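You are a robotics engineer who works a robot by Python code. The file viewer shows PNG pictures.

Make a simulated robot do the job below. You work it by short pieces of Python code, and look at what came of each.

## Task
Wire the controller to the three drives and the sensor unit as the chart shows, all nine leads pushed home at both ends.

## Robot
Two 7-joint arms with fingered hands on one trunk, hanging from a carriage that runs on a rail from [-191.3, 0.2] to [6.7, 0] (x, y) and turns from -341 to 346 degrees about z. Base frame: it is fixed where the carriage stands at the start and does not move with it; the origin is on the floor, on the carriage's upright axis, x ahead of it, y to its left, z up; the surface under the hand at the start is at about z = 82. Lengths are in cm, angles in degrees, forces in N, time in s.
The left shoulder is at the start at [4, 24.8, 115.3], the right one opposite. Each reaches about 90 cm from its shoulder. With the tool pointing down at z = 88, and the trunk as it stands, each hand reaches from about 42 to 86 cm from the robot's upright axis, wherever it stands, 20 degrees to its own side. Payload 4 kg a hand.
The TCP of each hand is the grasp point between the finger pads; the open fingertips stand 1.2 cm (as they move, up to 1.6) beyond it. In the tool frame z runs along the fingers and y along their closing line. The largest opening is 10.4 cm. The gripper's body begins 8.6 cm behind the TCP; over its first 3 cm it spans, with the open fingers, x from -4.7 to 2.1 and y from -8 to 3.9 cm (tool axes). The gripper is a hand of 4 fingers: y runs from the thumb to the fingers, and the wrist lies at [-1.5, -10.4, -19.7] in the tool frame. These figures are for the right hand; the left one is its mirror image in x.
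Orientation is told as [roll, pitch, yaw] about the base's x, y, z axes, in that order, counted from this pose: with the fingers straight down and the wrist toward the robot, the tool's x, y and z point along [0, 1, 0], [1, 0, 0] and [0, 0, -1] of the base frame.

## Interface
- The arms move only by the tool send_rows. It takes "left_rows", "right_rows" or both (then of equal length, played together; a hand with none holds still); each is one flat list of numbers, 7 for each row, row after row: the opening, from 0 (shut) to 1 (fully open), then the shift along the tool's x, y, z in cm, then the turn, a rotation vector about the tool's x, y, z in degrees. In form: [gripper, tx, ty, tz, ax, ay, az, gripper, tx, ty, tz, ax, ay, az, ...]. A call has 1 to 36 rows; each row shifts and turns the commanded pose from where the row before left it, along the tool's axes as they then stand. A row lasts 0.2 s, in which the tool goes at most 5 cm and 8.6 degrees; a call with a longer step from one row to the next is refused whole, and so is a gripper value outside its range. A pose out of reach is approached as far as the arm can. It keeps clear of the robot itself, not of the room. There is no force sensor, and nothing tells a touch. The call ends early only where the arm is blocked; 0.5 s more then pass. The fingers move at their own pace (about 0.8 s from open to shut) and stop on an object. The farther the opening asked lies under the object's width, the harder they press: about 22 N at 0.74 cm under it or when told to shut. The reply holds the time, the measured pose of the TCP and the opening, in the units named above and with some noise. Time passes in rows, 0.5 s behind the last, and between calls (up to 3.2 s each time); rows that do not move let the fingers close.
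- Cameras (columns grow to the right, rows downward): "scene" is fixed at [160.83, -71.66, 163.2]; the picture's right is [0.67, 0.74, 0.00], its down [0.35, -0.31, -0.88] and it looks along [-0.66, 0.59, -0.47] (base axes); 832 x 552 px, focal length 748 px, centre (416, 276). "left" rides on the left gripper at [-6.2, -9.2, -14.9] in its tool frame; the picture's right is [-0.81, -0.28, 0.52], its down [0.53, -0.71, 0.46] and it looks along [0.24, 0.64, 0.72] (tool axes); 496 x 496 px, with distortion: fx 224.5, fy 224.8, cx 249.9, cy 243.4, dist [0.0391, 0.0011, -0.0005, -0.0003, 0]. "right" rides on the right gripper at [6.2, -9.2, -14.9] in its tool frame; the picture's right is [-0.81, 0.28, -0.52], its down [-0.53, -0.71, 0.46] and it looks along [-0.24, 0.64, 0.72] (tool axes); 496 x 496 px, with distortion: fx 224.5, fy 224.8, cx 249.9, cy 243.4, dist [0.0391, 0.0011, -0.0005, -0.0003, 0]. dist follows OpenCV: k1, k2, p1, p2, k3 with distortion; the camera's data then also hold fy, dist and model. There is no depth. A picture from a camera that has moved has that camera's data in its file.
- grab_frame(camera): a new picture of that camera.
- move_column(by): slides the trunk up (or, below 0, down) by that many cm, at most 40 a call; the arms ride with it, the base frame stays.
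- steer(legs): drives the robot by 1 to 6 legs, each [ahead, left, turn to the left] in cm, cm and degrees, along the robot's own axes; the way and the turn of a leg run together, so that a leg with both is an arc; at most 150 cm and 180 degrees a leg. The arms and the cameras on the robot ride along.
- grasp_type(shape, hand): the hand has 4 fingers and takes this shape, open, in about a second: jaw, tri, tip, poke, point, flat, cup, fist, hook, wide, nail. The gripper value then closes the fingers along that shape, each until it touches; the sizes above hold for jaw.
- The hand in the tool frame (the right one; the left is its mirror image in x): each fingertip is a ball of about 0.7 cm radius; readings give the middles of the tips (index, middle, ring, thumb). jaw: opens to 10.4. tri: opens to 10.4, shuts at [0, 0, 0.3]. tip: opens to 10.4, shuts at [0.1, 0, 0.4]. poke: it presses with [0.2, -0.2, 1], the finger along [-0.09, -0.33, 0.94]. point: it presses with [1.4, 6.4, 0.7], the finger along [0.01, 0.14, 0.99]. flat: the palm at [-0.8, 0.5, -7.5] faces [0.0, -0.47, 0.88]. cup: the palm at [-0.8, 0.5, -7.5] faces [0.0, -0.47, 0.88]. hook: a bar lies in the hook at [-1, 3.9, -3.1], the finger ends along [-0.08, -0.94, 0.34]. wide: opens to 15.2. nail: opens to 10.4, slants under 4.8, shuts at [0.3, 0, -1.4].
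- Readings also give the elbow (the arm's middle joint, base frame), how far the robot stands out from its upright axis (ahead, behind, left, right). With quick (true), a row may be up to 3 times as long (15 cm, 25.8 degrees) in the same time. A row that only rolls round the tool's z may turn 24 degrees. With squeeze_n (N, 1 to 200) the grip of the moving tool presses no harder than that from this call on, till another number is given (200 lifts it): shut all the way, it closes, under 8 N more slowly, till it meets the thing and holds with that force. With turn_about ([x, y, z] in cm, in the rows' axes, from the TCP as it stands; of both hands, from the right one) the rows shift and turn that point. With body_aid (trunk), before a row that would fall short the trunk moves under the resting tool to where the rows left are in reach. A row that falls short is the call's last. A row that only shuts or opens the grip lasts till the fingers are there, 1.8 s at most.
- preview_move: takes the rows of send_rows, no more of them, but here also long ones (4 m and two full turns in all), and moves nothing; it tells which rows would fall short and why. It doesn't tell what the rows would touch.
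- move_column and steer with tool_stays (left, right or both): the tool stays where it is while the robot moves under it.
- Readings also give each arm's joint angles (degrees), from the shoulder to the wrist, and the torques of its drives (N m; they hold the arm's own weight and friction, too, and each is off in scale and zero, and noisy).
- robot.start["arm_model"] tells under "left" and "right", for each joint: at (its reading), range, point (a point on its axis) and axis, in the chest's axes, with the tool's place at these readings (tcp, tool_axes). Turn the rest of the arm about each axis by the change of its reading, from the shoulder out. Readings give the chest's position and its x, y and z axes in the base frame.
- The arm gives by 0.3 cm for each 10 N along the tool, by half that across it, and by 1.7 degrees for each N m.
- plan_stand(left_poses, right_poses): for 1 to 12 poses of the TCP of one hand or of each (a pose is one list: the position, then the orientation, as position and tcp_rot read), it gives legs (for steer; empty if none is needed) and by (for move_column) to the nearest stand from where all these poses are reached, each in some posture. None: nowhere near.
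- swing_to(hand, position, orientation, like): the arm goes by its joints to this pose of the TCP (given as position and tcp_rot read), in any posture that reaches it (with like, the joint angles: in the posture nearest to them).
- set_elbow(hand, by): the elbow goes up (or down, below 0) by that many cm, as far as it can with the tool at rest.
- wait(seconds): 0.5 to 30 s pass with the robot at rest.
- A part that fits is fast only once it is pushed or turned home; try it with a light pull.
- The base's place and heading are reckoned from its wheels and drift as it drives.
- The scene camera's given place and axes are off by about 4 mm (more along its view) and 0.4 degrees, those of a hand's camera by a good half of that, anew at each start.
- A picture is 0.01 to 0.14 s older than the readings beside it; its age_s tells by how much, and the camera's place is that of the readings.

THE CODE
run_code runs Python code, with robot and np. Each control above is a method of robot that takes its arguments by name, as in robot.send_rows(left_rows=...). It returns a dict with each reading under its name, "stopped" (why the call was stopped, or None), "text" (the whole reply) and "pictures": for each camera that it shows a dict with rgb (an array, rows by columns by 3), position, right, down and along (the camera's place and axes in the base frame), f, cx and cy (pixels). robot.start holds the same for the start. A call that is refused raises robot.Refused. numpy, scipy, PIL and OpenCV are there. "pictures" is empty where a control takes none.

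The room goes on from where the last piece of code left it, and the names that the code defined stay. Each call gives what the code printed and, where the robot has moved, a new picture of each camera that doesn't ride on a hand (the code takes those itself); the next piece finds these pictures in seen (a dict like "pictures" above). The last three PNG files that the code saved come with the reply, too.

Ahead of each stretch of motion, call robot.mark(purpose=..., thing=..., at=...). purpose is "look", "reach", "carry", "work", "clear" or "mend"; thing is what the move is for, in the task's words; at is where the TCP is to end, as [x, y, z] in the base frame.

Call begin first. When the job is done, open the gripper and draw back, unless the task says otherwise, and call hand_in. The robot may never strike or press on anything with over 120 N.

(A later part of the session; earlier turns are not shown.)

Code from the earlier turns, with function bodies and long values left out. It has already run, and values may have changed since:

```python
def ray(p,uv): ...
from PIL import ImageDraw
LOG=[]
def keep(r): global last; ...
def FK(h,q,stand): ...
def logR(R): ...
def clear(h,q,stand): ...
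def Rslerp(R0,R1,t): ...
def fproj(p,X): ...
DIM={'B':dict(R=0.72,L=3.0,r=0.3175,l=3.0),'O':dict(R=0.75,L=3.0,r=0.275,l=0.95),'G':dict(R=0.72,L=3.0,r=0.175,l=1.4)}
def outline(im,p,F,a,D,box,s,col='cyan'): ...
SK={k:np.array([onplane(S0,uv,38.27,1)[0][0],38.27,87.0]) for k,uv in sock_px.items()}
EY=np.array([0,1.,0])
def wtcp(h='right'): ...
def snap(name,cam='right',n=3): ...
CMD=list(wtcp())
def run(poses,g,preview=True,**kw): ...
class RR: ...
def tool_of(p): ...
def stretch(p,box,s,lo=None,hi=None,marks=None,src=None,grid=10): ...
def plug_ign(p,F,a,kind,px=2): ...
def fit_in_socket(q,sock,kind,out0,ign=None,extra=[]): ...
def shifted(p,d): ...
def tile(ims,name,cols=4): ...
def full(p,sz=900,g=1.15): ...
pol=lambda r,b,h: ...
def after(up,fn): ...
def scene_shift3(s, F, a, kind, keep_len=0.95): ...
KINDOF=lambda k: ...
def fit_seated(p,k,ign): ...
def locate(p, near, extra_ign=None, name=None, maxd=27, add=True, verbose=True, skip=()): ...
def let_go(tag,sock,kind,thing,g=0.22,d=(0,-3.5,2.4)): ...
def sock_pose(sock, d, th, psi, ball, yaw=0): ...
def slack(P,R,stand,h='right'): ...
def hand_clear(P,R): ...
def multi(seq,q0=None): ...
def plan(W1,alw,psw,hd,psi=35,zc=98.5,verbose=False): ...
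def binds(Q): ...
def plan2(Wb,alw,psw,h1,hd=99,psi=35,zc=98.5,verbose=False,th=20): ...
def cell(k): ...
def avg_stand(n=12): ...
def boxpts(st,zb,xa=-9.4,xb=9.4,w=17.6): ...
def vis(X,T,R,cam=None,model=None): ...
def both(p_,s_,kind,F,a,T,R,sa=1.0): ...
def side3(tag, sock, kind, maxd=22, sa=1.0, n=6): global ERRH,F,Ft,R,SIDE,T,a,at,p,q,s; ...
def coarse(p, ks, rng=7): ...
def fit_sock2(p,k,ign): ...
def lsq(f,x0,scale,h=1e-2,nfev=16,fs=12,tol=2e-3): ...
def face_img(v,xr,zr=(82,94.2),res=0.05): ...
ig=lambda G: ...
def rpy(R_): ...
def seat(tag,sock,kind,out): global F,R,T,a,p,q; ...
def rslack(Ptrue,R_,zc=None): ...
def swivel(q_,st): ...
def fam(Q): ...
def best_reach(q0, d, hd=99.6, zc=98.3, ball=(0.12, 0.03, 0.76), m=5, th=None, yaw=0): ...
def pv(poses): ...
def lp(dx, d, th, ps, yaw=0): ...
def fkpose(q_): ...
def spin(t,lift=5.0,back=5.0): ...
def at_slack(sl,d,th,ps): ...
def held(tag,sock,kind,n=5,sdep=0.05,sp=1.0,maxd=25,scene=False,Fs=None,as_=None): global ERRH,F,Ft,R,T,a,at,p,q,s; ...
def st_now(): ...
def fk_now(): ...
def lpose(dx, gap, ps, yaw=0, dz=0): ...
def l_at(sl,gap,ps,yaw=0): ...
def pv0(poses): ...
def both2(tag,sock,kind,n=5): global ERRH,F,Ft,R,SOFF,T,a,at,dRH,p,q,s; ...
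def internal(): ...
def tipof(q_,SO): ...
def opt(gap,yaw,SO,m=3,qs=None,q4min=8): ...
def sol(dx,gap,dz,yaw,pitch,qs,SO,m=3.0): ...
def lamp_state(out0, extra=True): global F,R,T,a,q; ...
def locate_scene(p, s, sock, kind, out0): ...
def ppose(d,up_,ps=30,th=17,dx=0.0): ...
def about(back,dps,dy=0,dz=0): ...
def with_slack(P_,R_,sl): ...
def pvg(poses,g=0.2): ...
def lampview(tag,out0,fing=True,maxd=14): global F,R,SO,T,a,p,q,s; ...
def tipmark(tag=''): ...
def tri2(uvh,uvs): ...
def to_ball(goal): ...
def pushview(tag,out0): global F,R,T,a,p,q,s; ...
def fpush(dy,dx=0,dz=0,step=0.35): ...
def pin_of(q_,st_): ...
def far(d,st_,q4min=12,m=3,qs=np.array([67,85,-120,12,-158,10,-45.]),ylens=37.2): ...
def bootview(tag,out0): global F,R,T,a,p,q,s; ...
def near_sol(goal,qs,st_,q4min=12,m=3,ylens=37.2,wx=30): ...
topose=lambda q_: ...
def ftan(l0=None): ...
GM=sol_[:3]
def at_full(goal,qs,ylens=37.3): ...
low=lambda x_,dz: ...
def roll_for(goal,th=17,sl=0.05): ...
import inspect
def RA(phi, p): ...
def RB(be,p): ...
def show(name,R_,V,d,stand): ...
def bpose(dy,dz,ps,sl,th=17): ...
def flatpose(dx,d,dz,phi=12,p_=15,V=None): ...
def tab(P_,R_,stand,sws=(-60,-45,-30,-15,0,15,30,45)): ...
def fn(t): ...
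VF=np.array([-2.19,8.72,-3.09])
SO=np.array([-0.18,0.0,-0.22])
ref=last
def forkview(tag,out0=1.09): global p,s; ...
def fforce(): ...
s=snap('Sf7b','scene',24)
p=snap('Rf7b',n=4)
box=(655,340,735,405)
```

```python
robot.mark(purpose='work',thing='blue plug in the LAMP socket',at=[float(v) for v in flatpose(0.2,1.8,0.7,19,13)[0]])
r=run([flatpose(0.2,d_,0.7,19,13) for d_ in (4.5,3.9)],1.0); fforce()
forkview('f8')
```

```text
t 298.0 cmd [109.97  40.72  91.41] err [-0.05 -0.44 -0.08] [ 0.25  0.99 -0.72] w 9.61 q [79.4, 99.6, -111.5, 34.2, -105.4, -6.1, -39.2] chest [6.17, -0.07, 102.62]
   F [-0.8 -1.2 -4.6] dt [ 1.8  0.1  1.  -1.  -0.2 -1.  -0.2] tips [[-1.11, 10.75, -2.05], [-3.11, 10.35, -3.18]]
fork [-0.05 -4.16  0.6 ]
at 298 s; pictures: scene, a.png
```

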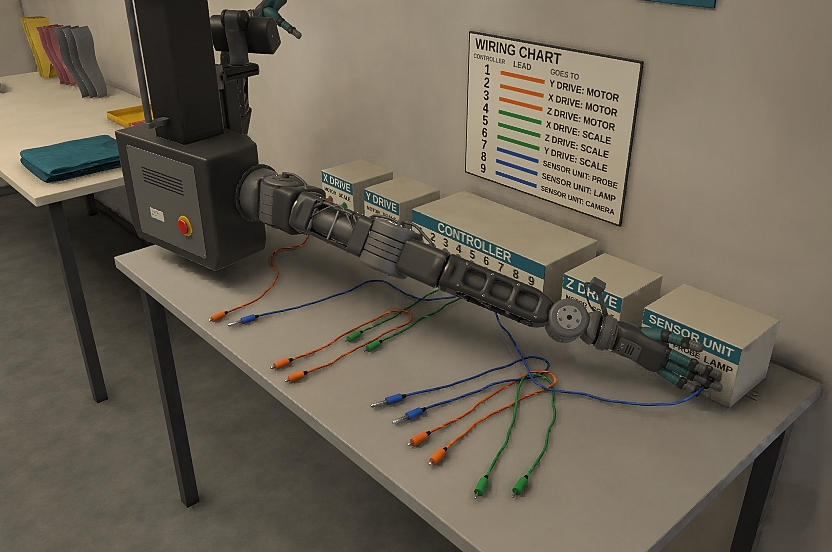

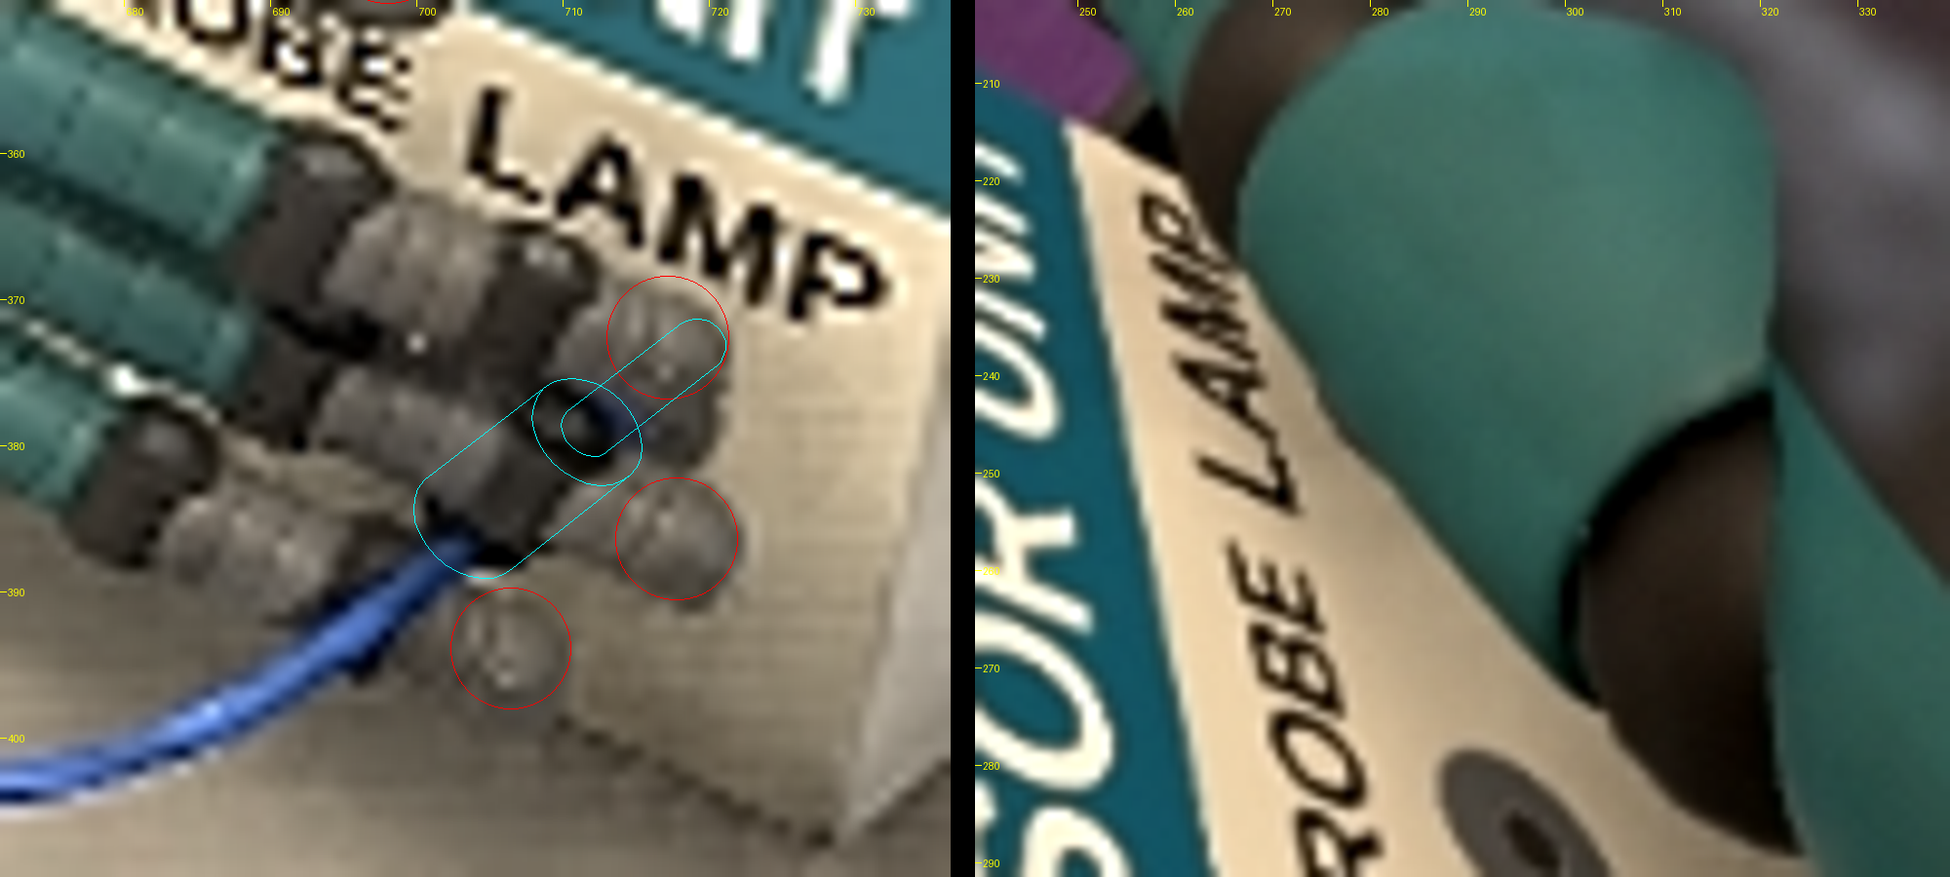

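```python
r=run([flatpose(0.3,d_,0.7,19,13) for d_ in (3.4,2.9)],1.0); fforce()
forkview('f9')
```

```text
t 298.9 cmd [110.07  41.72  91.41] err [ 0.13 -0.79 -0.15] [ 0.04  0.96 -1.08] w 9.61 q [76.1, 96.8, -111.6, 30.7, -107.3, -6.6, -33.7] chest [6.12, -0.1, 102.68]
   F [12.3  1.4 -9. ] dt [ 2.  -0.1  0.7 -0.  -0.4 -1.7 -0.2] tips [[-1.12, 10.56, -1.98], [-3.5, 10.02, -2.69]]
fork [ 0.11 -3.37  0.63]
at 299 s; pictures: scene, a.png
```

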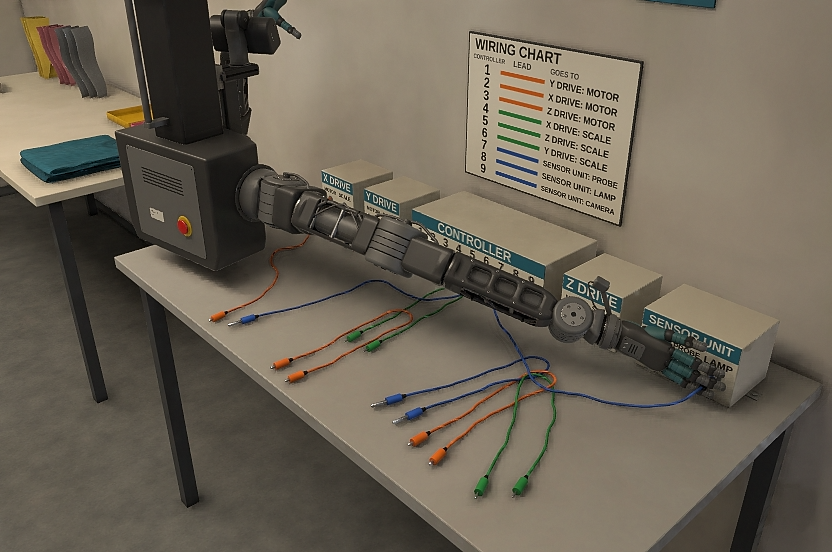

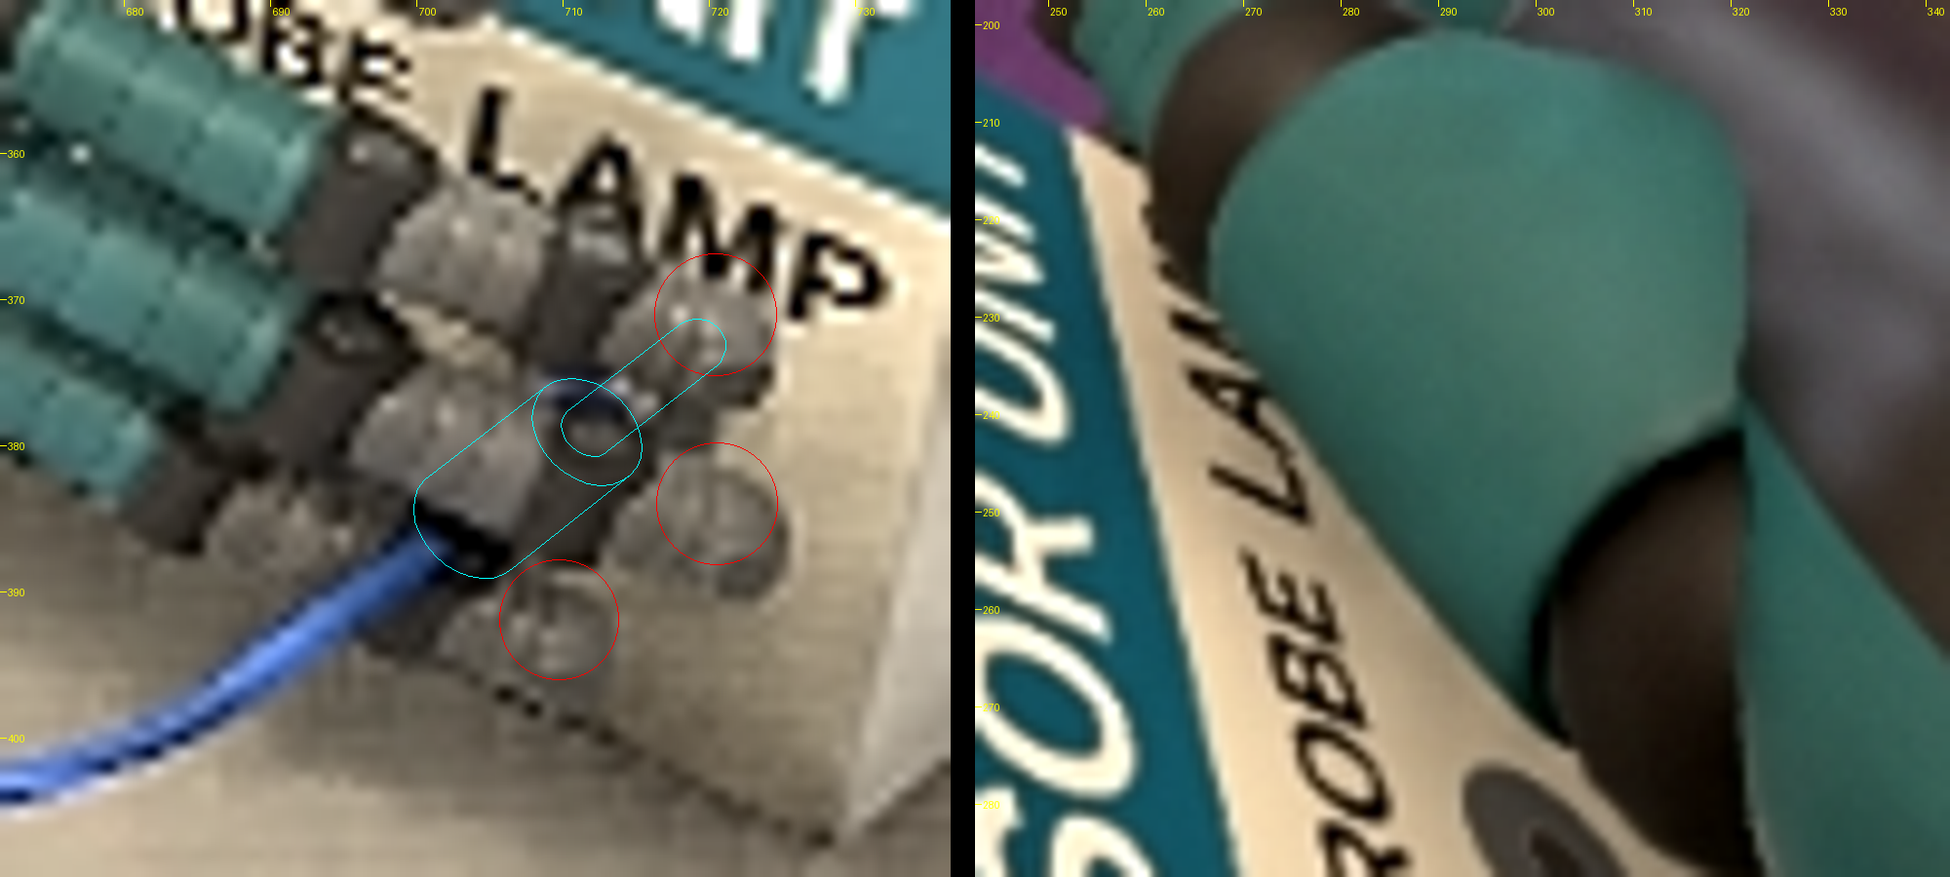

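```python
def gravt(l):
    qq=np.array(l['right_joint angles']); P2,_,p2,a2=FK('right',qq,st_now()); out=np.zeros(7)
    for c_,m_,j in (((p2[1]+p2[3])/2,GM[0],3),((p2[3]+p2[5])/2,GM[1],5),((p2[5]+P2)/2,GM[2],7)): out[:j]+=(np.cross(a2,c_-p2)/100)[:j,2]*m_
    return out
print(GM)
for l in LOG[-14:]:
    A_=l['chest axes']; print('%.1f'%l['time'],(np.array(l['right_joint torques'])-gravt(l)).round(1),'chest',l['chest position'],'hd %.2f'%np.degrees(np.arctan2(A_[0][1],A_[0][0])),np.round(A_[2],4))
def ff(l,l0,V=None,reg=0.2):
    V=VF if V is None else V
    q_=np.array(l['right_joint angles']); P_,A_,pts,axs=FK('right',q_,st_now()); J=np.cross(axs,P_+A_@V-pts)/100
    dt=np.array(l['right_joint torques'])-l0['right_joint torques']-(gravt(l)-gravt(l0)); W=1/np.array([.5,.5,.4,.4,.12,.12,.12])
    f=np.linalg.lstsq(np.vstack([J*W[:,None],[reg,0.3*reg,0]]),np.r_[-dt*W,0],rcond=None)[0]; return f,dt,dt+J@f,J
for l in LOG[-7:]:
    f,dt,res,J=ff(l,ref); print('%.1f'%l['time'],f.round(1),dt.round(1),res.round(1))
print(J.round(2))
```

```text
[34.69 18.02  9.85]
281.7 [-1.8 -2.9 -0.   2.  -0.2 -0.6 -0.1] chest [6.41, 0.03, 98.32] hd 99.63 [-0.  0.  1.]
284.7 [-1.9 -1.5 -0.2 -1.  -0.2  0.  -0.2] chest [6.32, 0.02, 98.31] hd 99.61 [-0. -0.  1.]
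285.9 [-2.6 -1.7 -0.8  0.1 -0.4 -0.  -0.2] chest [6.35, 0.06, 102.44] hd 99.60 [0. 0. 1.]
287.8 [-1.3  0.5 -0.1 -0.3 -0.5  0.1 -0.2] chest [6.43, 0.05, 102.67] hd 99.61 [0. 0. 1.]
288.6 [-2.4 -0.1 -0.3 -0.3 -0.6 -0.2 -0.2] chest [6.44, 0.05, 102.66] hd 99.60 [-0.  0.  1.]
290.8 [-2.2 -1.5 -0.3 -0.4 -0.5  0.  -0.2] chest [6.42, 0.06, 102.66] hd 99.61 [0. 0. 1.]
292.2 [-1.5  1.2 -0.5 -1.2 -0.4  0.  -0.3] chest [6.41, 0.04, 102.66] hd 99.61 [0. 0. 1.]
293.4 [-1.1 -0.8  0.  -0.5 -0.4 -0.3 -0.3] chest [6.42, 0.03, 102.66] hd 99.59 [0. 0. 1.]
294.2 [-2.1 -0.9 -0.1 -0.6 -0.5 -0.3 -0.3] chest [6.42, 0.06, 102.66] hd 99.61 [ 0. -0.  1.]
295.5 [-2.4  4.3  0.  -3.  -0.6 -0.3 -0.4] chest [6.41, 0.1, 102.65] hd 99.61 [ 0. -0.  1.]
296.2 [-1.8  4.5  1.  -4.3 -0.6 -0.5 -0.5] chest [6.3, 0.15, 102.76] hd 99.62 [ 0. -0.  1.]
296.9 [-0.8  2.5  1.1 -4.7 -0.6 -0.7 -0.7] chest [6.21, -0.04, 102.62] hd 99.60 [0. 0. 1.]
298.0 [-0.7 -1.5  1.  -1.7 -0.6 -1.1 -0.6] chest [6.17, -0.07, 102.62] hd 99.58 [0. 0. 1.]
298.9 [-1.  -2.9  1.2 -0.3 -0.8 -1.8 -0.5] chest [6.12, -0.1, 102.68] hd 99.60 [0. 0. 1.]
293.4 [-0.9 -2.4  0. ] [ 0.4 -2.   0.5  0.7 -0.  -0.4 -0. ] [ 0.  -0.2  0.1 -0.1  0.   0.  -0. ]
294.2 [-1.5 -2.6  0.3] [-0.6 -2.   0.4  0.6 -0.1 -0.4  0.1] [-0.9 -0.3  0.1 -0.2 -0.1 -0.   0.1]
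295.5 [ 3.4  3.8 -4.6] [-0.9  3.1  0.6 -1.8 -0.2 -0.4 -0. ] [-1.   0.3 -0.1  0.2 -0.1 -0.1  0.2]
296.2 [-0.5  2.8 -5.9] [-0.3  3.3  1.5 -3.1 -0.2 -0.5 -0.2] [-0.6 -0.   0.3 -0.  -0.   0.   0.1]
296.9 [-7.4 -1.1 -4.8] [ 0.7  1.3  1.6 -3.5 -0.2 -0.7 -0.4] [ 0.2 -0.6  0.1 -0.5 -0.   0.1 -0. ]
298.0 [-5.1 -4.7 -2.5] [ 0.9 -2.7  1.5 -0.5 -0.2 -1.1 -0.2] [ 0.  -0.6  0.1 -0.5 -0.   0.1 -0. ]
298.9 [-0.6 -6.  -4.3] [ 0.5 -4.1  1.7  0.9 -0.4 -1.9 -0.2] [-0.9 -0.2 -0.3 -0.2 -0.3 -0.   0. ]
[[-0.03  0.15  0.13]
 [ 0.3  -0.83  0.22]
 [-0.02  0.18  0.23]
 [-0.27  0.43 -0.33]
 [-0.   -0.01 -0.03]
 [ 0.04 -0.2  -0.15]
 [-0.02  0.01 -0.05]]
at 299 s; pictures: none, as the robot has not moved
```

```python
robot.mark(purpose='mend',thing='blue plug in the LAMP socket, bring the ring finger squarely behind its boot',at=[float(v) for v in flatpose(0.3,5.8,1.15,19,13)[0]])
def fforce():
    f,dt,res,J=ff(last,ref); tp=np.array(last['right_fingertips']); print('   F',f.round(1),'dt',dt.round(1),'tips',tp[1:3].tolist(),'n',(tp@[0,-0.5,0.87]).round(2)); return f
r=run([flatpose(0.3,d_,z_,19,13) for d_,z_ in ((3.6,0.35),(4.7,0.25),(5.7,0.3),(6.1,0.75),(5.8,1.15))],1.0); fforce()
forkview('f10')
```

```text
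t 300.6 cmd [110.07  38.82  91.86] err [-0.4   0.12 -0.27] [0.7  0.84 0.47] w 9.61 q [76.5, 102.7, -109.5, 37.8, -104.8, -8.0, -39.5] chest [6.26, -0.01, 102.69]
   F [-0.1  1.  -5.7] dt [ 0.7  2.1  1.2 -2.2 -0.1 -0.8 -0.3] tips [[-1.12, 10.56, -1.98], [-3.38, 9.58, -2.06]] n [-7.   -7.   -6.58 -6.83]
fork [-0.2  -5.32  0.81]
at 301 s; pictures: scene, a.png
```

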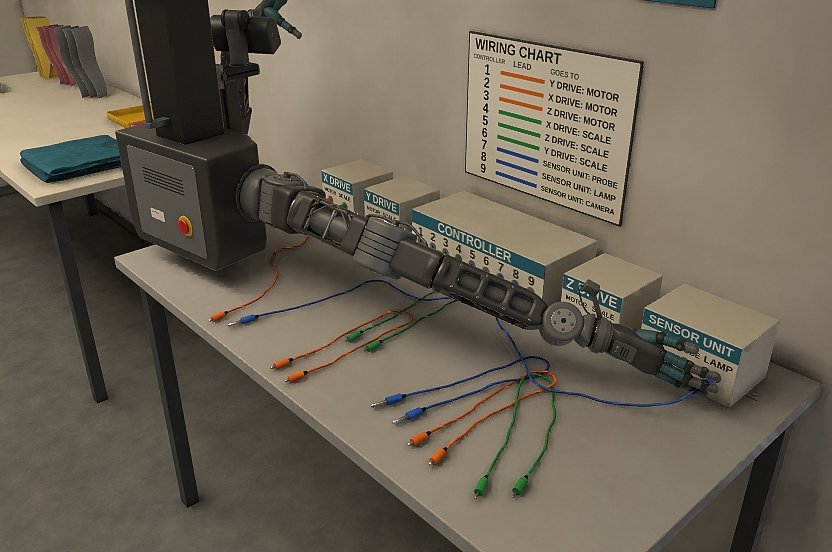

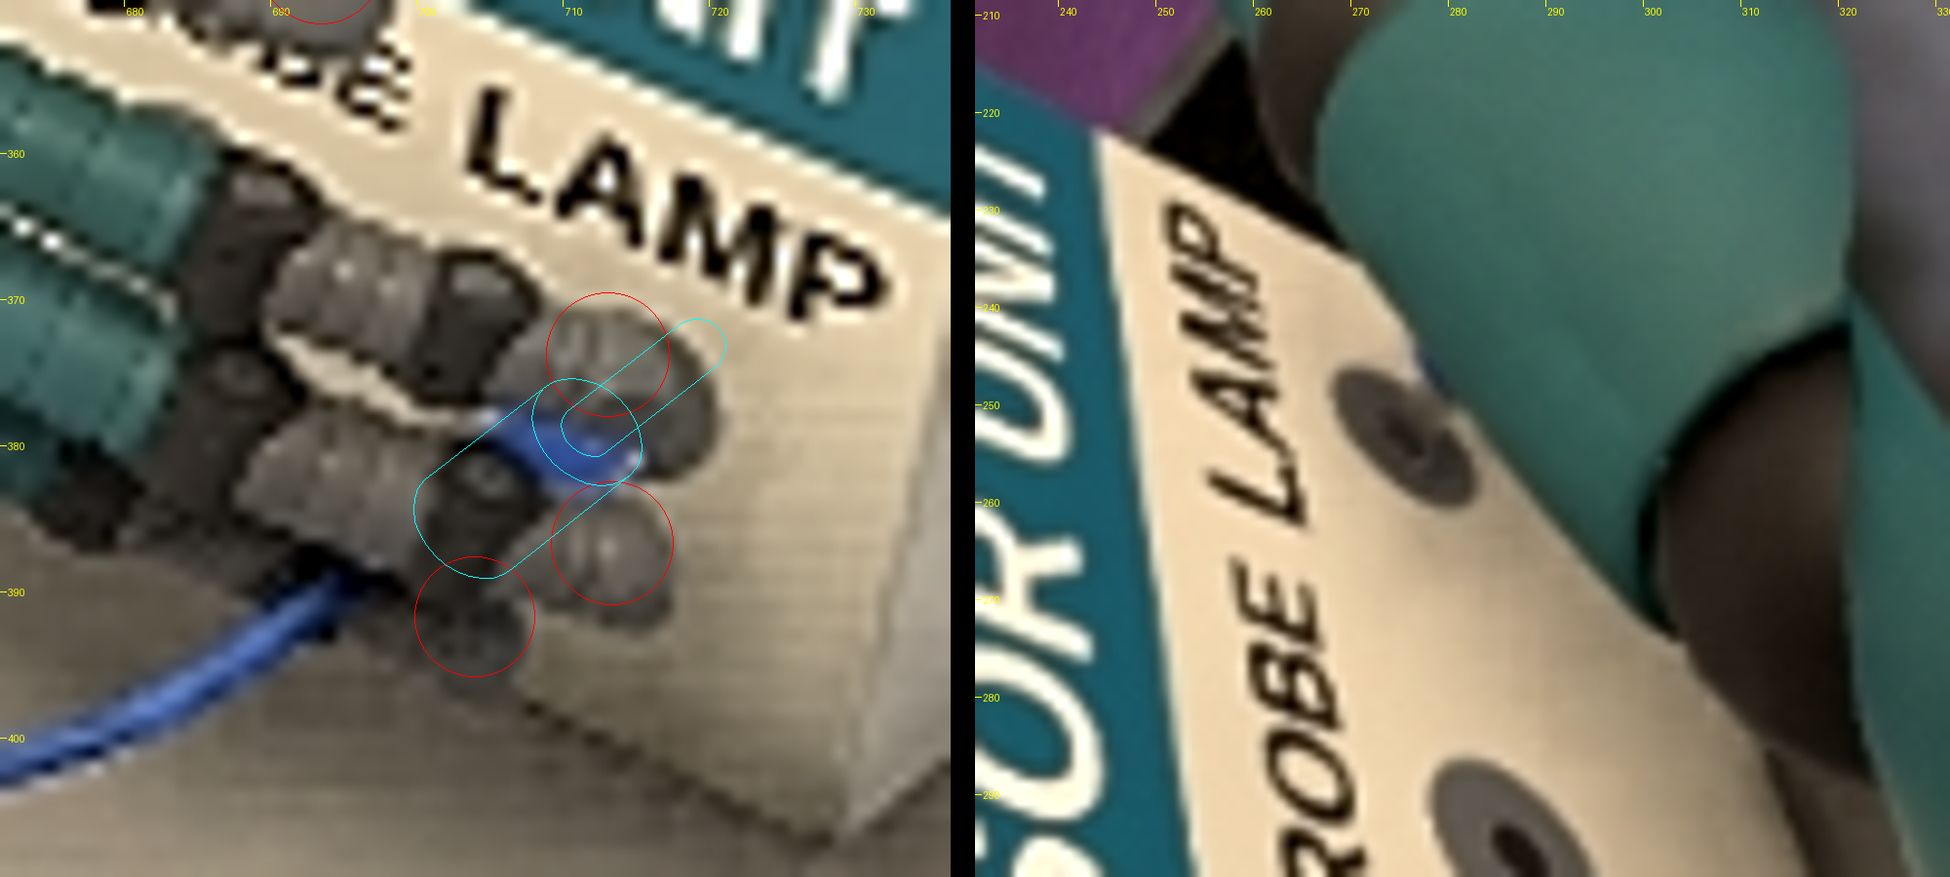

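```python
st=st_now(); VW=np.array([-0.25,8.3,-1.3]); sl=(st[0],st[1],98.5)
for phi in (4,7,10,13):
    for p_ in (6,10):
        o=[]
        for dx,d_ in ((-0.1,5.7),(-0.2,4.5),(-0.5,3.2),(-0.55,1.6)):
            P_,R_=flatpose(dx,d_,0,phi,p_,VW); o.append((round(slack(P_,R_,sl),2),round(slack(P_,R_,st),2)))
        P_,R_=flatpose(-0.5,2.7,0,phi,p_,VW); print(phi,p_,o,'thumb',(P_+SO+R_@np.array([0,-8.3,-1.2])).round(1),'cam',(P_+SO+R_@np.array([6.2,-9.2,-14.9])).round(1))
tab(*flatpose(-0.4,3,0,8,8,VW),sl,(-30,0,30,60))
```

```text
4 6 [(np.float64(0.38), np.float64(-0.41)), (np.float64(0.33), np.float64(-0.46)), (np.float64(0.43), np.float64(-0.36)), (np.float64(0.21), np.float64(-0.58))] thumb [99.2 37.4 88.7] cam [98.  23.8 95.1]
4 10 [(np.float64(0.48), np.float64(-0.22)), (np.float64(0.43), np.float64(-0.28)), (np.float64(0.53), np.float64(-0.17)), (np.float64(0.31), np.float64(-0.39))] thumb [99.4 37.4 89.8] cam [98.6 23.8 96.3]
7 6 [(np.float64(1.1), np.float64(0.31)), (np.float64(1.03), np.float64(0.24)), (np.float64(1.11), np.float64(0.31)), (np.float64(0.86), np.float64(0.07))] thumb [99.3 38.3 88.7] cam [97.4 24.8 95.1]
7 10 [(np.float64(1.21), np.float64(0.5)), (np.float64(1.13), np.float64(0.43)), (np.float64(1.21), np.float64(0.51)), (np.float64(0.96), np.float64(0.26))] thumb [99.5 38.3 89.8] cam [98.  24.8 96.4]
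10 6 [(np.float64(1.74), np.float64(0.95)), (np.float64(1.64), np.float64(0.85)), (np.float64(1.7), np.float64(0.9)), (np.float64(1.42), np.float64(0.63))] thumb [99.4 39.1 88.7] cam [96.8 25.8 95.2]
10 10 [(np.float64(1.84), np.float64(1.14)), (np.float64(1.75), np.float64(1.05)), (np.float64(1.8), np.float64(1.1)), (np.float64(1.53), np.float64(0.83))] thumb [99.6 39.1 89.8] cam [97.5 25.8 96.5]
13 6 [(np.float64(2.29), np.float64(1.5)), (np.float64(2.17), np.float64(1.38)), (np.float64(2.2), np.float64(1.41)), (np.float64(1.89), np.float64(1.1))] thumb [99.6 40.  88.7] cam [96.3 26.8 95.2]
13 10 [(np.float64(2.4), np.float64(1.7)), (np.float64(2.27), np.float64(1.58)), (np.float64(2.3), np.float64(1.61)), (np.float64(2.0), np.float64(1.3))] thumb [99.8 40.  89.8] cam [97.  26.8 96.6]
slack 1.2
    sw -30 [ 141  112 -112   32  -46   22 -161] [ 1.1  1.5 24.6]
    sw -30 [ 141  112 -112   32  134  -22   19] [ 1.1  1.5 24.6]
    sw 29 [  90  104 -121   32   51   23  157] [ 1.2  1.5 25.3]
    sw 29 [  90  104 -121   32 -129  -23  -23] [ 1.2  1.5 25.3]
    sw 59 [  51  100 -111   32   86   30  151] [ 1.2  1.5 25.6]
    sw 59 [  51  100 -111   32  -94  -30  -29] [ 1.2  1.5 25.6]
at 301 s; pictures: none, as the robot has not moved
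```

```python
Ps,Rs_=flatpose(-3.2,7.6,3.0,6.5,10,VW)
robot.mark(purpose='mend',thing='blue plug in the LAMP socket, change to two fingers held close together',at=[float(v) for v in Ps])
w=[flatpose(0.1,6.0,0.25,19,13),flatpose(-1.3,6.3,0.3,18,13),flatpose(-2.8,7.0,0.9,15,12)]
Pm,Rm=w[-1]; w+=[(Pm+(Ps-Pm)*t,Rslerp(Rm,Rs_,t)) for t in (0.55,1.0)]
for P_,R_ in w: print((P_+SO+R_@np.array([-1.1,10.5,-2])-SK['lamp']).round(1),(P_+SO+R_@np.array([-3.3,9.7,-2.4])-SK['lamp']).round(1),round(slack(P_,R_,st),1))
r=run(w,1.0); q_=np.array(last['right_joint angles']); print(swivel(q_,st_now()),clear('right',q_,st_now()))
if r is not None and not r['stopped']:
    r=keep(robot.grasp_type(shape='wide',hand='right')); print(r['time'],r['right_fingertips'],r['right_gripper_width'])
    p=snap('Rw0',n=4); full(p,992).save('a.png')
```

```text
[ 2.3 -5.5  0.9] [ 1.  -5.7 -1.1] 1.8
[ 0.9 -5.8  0.9] [-0.4 -5.9 -1. ] 3.1
[-0.6 -6.4  1.6] [-1.9 -6.6 -0.4] 4.6
[-0.9 -7.6  1.7] [-2.2 -7.8 -0.3] 4.5
[-1.3 -8.5  1.8] [-2.5 -8.9 -0.2] 4.2
t 302.4 cmd [105.19  33.49  91.6 ] err [-0.11  0.22 -0.13] [ 0.38  0.32 -0.07] w 9.61 q [70.8, 115.2, -111.8, 52.0, -107.3, -25.4, -37.3] chest [6.26, -0.02, 102.47]
(np.float64(39.07140865294296), np.float64(12.02483702959311)) (np.float64(4.774928774528812), np.float64(4.656722133304063), np.float64(24.162217977187126))
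303.3 [[0.61, 8.32, -1.43], [-1.14, 8.52, -1.21], [-2.79, 8.71, -1.81], [1.05, -7.48, -0.82]] 12.73
at 303 s; pictures: scene, a.png
```

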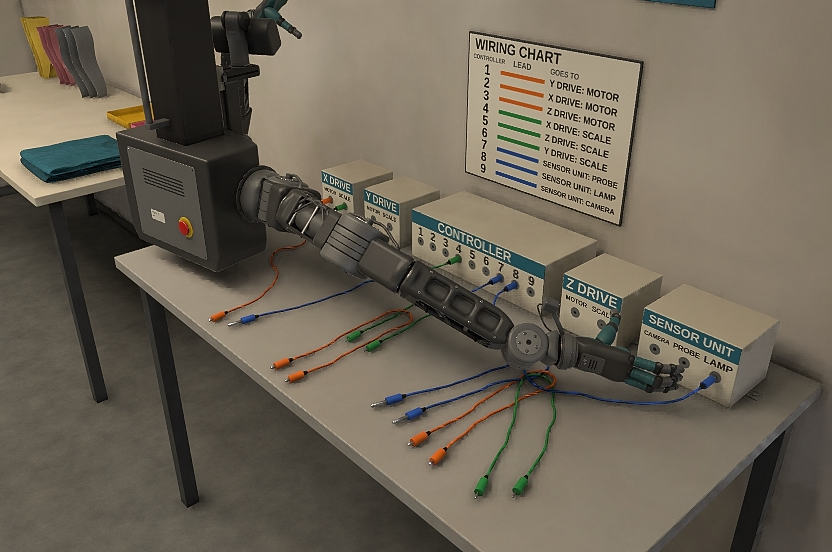

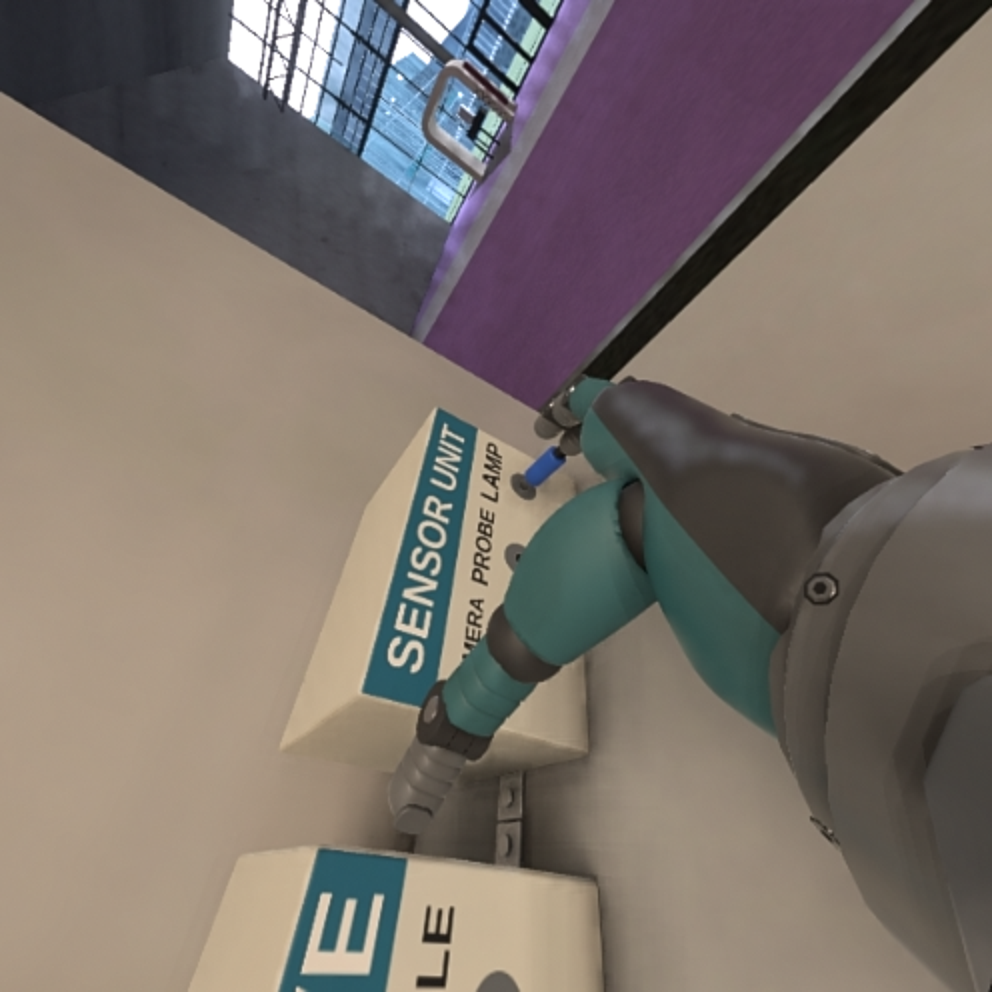

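```python
s=snap('Sw0','scene',16); p=snap('Rw0',n=6); P_,A_=fk_now(); Tn,Rn=tool_of(p); print(Tn-P_,np.degrees(logR(Rn@A_.T)))
def both_img(q,T,R,F,a,tips=None,half=24,sc=18,cen=None):
    tp=np.array(last['right_fingertips']) if tips is None else tips; B=[T+R@(t_+[-0.17,0.1,0.36]) for t_ in tp[:3]]; ims=[]
    for v,hf,sc_ in ((q,half,sc),(s,half,sc)):
        c=np.round(fproj(v,F-a*2.75 if cen is None else cen)[0]); box=(c[0]-hf-2,c[1]-hf,c[0]+hf+2,c[1]+hf); im=stretch(v,box,sc_,grid=5); outline(im,v,F,a,DIM['B'],box,sc_); d=ImageDraw.Draw(im)
        for b in B:
            u=fproj(v,b)[0]; rr=0.68*v['f']/((b-v['position'])@v['R'][:,2])*sc_; X_,Y_=(u[0]-box[0]+.5)*sc_,(u[1]-box[1]+.5)*sc_; d.ellipse([X_-rr,Y_-rr,X_+rr,Y_+rr],outline='red')
        ims.append(im)
    tile(ims,'a.png',2); return B
q=locate(p,'lamp',plug_ign(p,SK['lamp']-EY*1.3,EY,'B',2),None,maxd=14); T,R=tool_of(q); print('T-FK',T-P_)
x,(F,a)=fit_in_socket(q,'lamp','B',1.3,None,extra=[(s,None)]); print(x)
B=both_img(q,T,R,F,a,half=30,sc=15); print([(b-SK['lamp']).round(2) for b in B],[(P_+SO+A_@t_-SK['lamp']).round(2) for t_ in np.array(last['right_fingertips'])[:3]])
```

```text
[ 0.22 -0.02 -0.05] [ 0.02  0.06 -0.05]
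no socket in view
T-FK [ 0.22 -0.02 -0.05]
[ 1.27  0.53 -2.94]
[array([-2.78, -7.13,  3.73]), array([-2.87, -6.93,  1.96]), array([-3.05, -7.54,  0.32])] [array([-3.29, -7.46,  3.75]), array([-3.38, -7.25,  1.99]), array([-3.55, -7.86,  0.34])]
at 303 s; pictures: a.png
```

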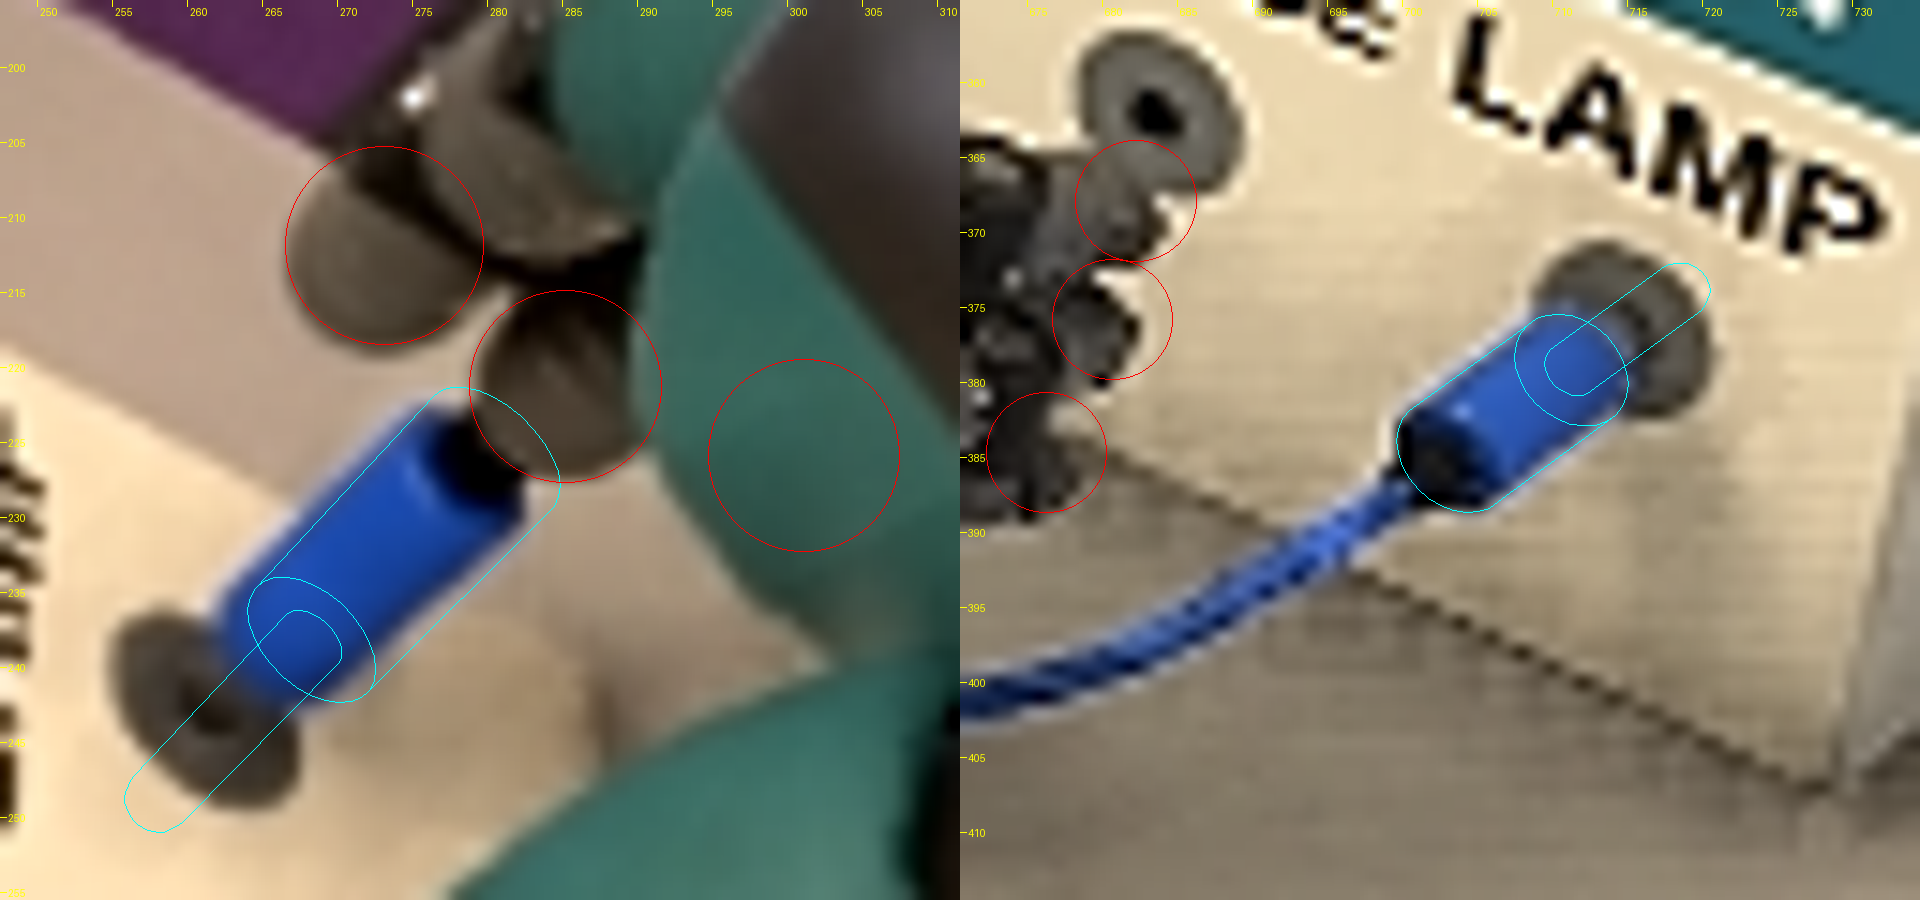

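```python
VW=np.array([-0.26,8.42,-1.32]); LOSV=np.array([-0.17,0.1,0.36])
def wideview(tag,out0=1.1,half=24,sc=18):
    global p,s,q,T,R,F,a
    p=snap('R'+tag,n=5); s=snap('S'+tag,'scene',12); Pf,Af=fk_now(); Tn,Rn=tool_of(p)
    q0_=shifted(p,Pf+SO-Af@LOSV-Tn); pi_=plug_ign(q0_,SK['lamp']-EY*out0,EY,'B',2); uv,e=fit_sock2(q0_,'lamp',pi_)
    v=ray(q0_,uv)[0]; v/=np.linalg.norm(v); w_=SK['lamp']-q0_['position']; q=shifted(q0_,w_-v*(w_@v)); T,R=tool_of(q)
    tp=np.array(last['right_fingertips']); B=[T+R@(t_+LOSV) for t_ in tp[:3]]
    def mk(v_):
        C=[(fproj(v_,b)[0],0.85*v_['f']/((b-v_['position'])@v_['R'][:,2])) for b in B]
        return lambda G: np.any([np.linalg.norm(G-u,axis=1)<r_ for u,r_ in C],axis=0)
    x,(F,a)=fit_in_socket(q,'lamp','B',out0,mk(q)); print('ring rms %.1f'%e,'out,yaw,pitch',x.round(2),'true-FK',(T+R@LOSV-Pf).round(2),'fork',((B[0]+B[1])/2-SK['lamp']).round(2),'nominal fork',(T+R@(VW+LOSV)-SK['lamp']).round(2))
    both_img(q,T,R,F,a,half=half,sc=sc); return x
x=wideview('w0'); dz0=(T+R@LOSV-fk_now()[0]-SO); print(dz0)
robot.mark(purpose='reach',thing='boot of the blue plug in the LAMP socket',at=[float(v) for v in flatpose(-0.15,5.6,0,6.5,10,VW)[0]])
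r=keep(robot.move_column(by=-2.7)); CMD[:]=wtcp(); st=st_now(); print(r['time'],r['chest position'],r['right_fingertips'])
w=[flatpose(-2.3,6.5,0.1,6.5,10,VW),flatpose(-1.5,5.8,0.05,6.5,10,VW)]
r=run(w,1.0); q_=np.array(last['right_joint angles']); print(swivel(q_,st_now()),clear('right',q_,st_now()),last['right_fingertips']); ref=last
x=wideview('w1')
```

```text
ring rms 5.3 out,yaw,pitch [1.   5.96 3.39] true-FK [-0.09 -0.12 -0.26] fork [-3.25 -7.48  2.82] nominal fork [-3.24 -7.48  2.83]
[ 0.09 -0.12 -0.04]
304.4 [6.42, 0.18, 99.95] [[0.57, 8.18, -1.42], [-1.12, 8.24, -1.39], [-2.77, 8.39, -1.65], [-0.03, -8.32, -1.58]]
t 305.3 cmd [106.78  35.32  88.68] err [ 0.07 -0.09  0.18] [ 0.04 -0.04  0.08] w 15.23 q [70.5, 108.1, -115.8, 41.6, -109.4, -27.6, -30.0] chest [6.41, 0.18, 99.94]
(np.float64(43.96638160628237), np.float64(9.10498694591029)) (np.float64(1.962125465597575), np.float64(1.8305981634407034), np.float64(25.006996737774223)) [[0.57, 8.18, -1.42], [-1.12, 8.34, -1.23], [-2.77, 8.39, -1.65], [-0.03, -8.32, -1.58]]
ring rms 6.4 out,yaw,pitch [1.01 4.33 2.38] true-FK [-0.14 -0.03 -0.21] fork [-1.61 -5.68  0.12] nominal fork [-1.45 -5.69  0.11]
at 305 s; pictures: scene, a.png
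```

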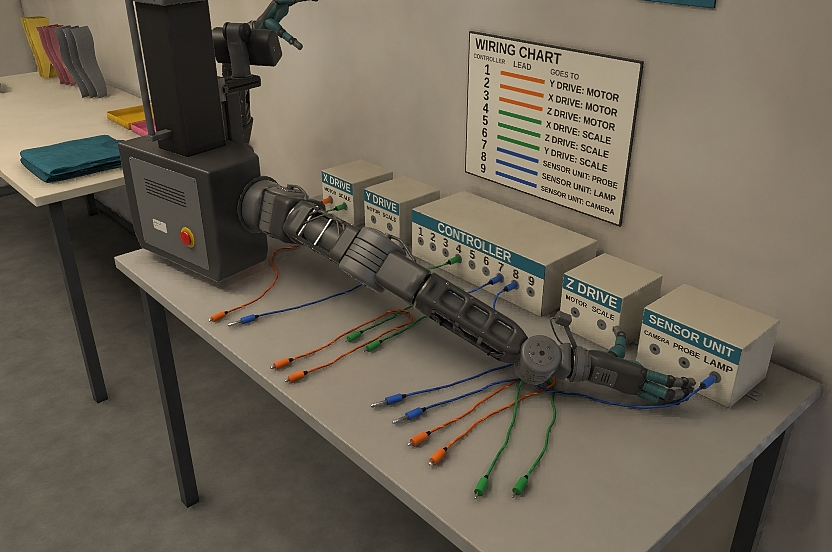

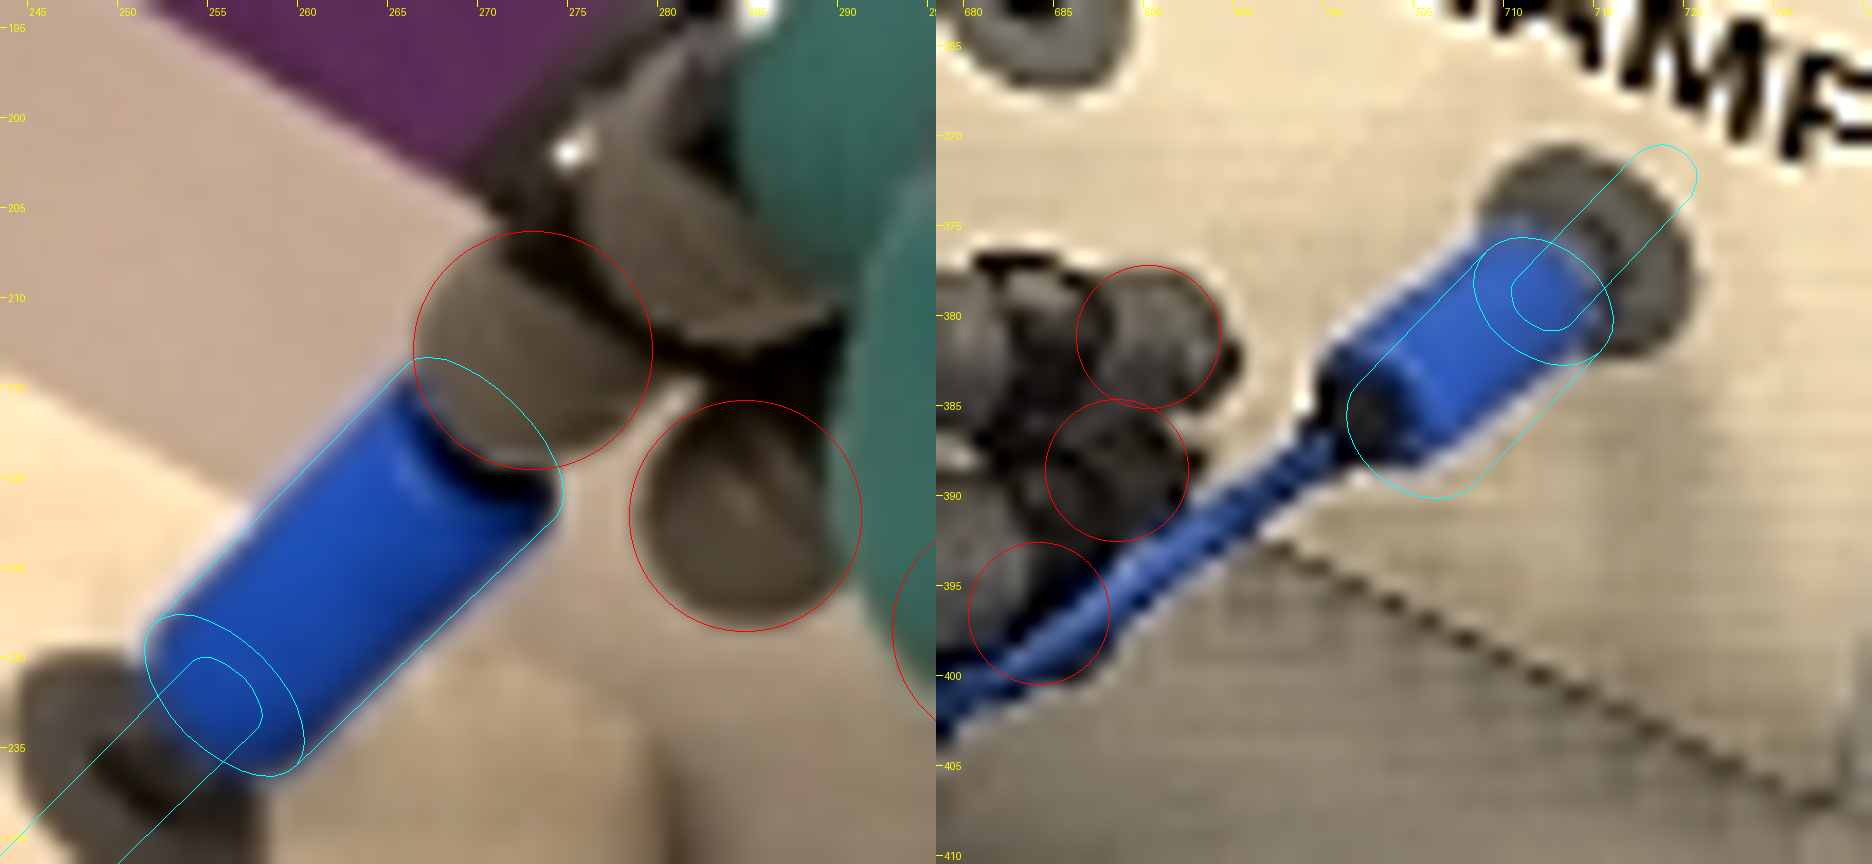

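```python
VW=np.array([-0.27,8.25,-1.37]); PW0=CMD[0]-np.array([-1.55,-5.68,0.12]); RW=CMD[1].copy()
def wp(dx,d,dz): return PW0+[dx,-d,dz],RW
print([round(slack(*wp(*v),st),2) for v in ((-0.1,5.6,0.05),(-0.15,4.5,0.05),(-0.5,1.8,0))])
def wforce():
    f,dt,res,J=ff(last,ref,VW); print('   F',f.round(1),'dt',dt.round(1),'tips',last['right_fingertips'][:2],'thumb',last['right_fingertips'][3]); return f
r=run([wp(-0.7,5.65,0.08),wp(-0.1,5.55,0.05),wp(-0.1,5.0,0.05),wp(-0.1,4.6,0.05)],1.0); wforce()
src=inspect.getsource(wideview).replace("fit_in_socket(q,'lamp','B',out0,mk(q))","fit_in_socket(q,'lamp','B',out0,mk(q),extra=[(s,mk(s))])"); exec(src)
x=wideview('w2')
```

```text
[np.float64(1.1), np.float64(0.99), np.float64(0.86)]
t 306.6 cmd [108.23  36.4   88.61] err [ 0.   -0.03  0.02] [ 0.03 -0.14 -0.42] w 15.23 q [71.2, 100.4, -125.4, 29.5, -107.3, -31.0, -21.3] chest [6.38, 0.14, 99.94]
   F [ 0.1 -1.4  0.1] dt [ 0.3 -0.8  1.1  0.9 -0.2 -0.2  0. ] tips [[0.72, 8.22, -1.43], [-1.21, 8.3, -1.39]] thumb [-0.03, -8.32, -1.58]
ring rms 5.0 out,yaw,pitch [ 1.19  1.75 -0.07] true-FK [-0.15 -0.09 -0.32] fork [-0.14 -4.75  0.02] nominal fork [-0.15 -4.71 -0.01]
at 307 s; pictures: scene, a.png
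```

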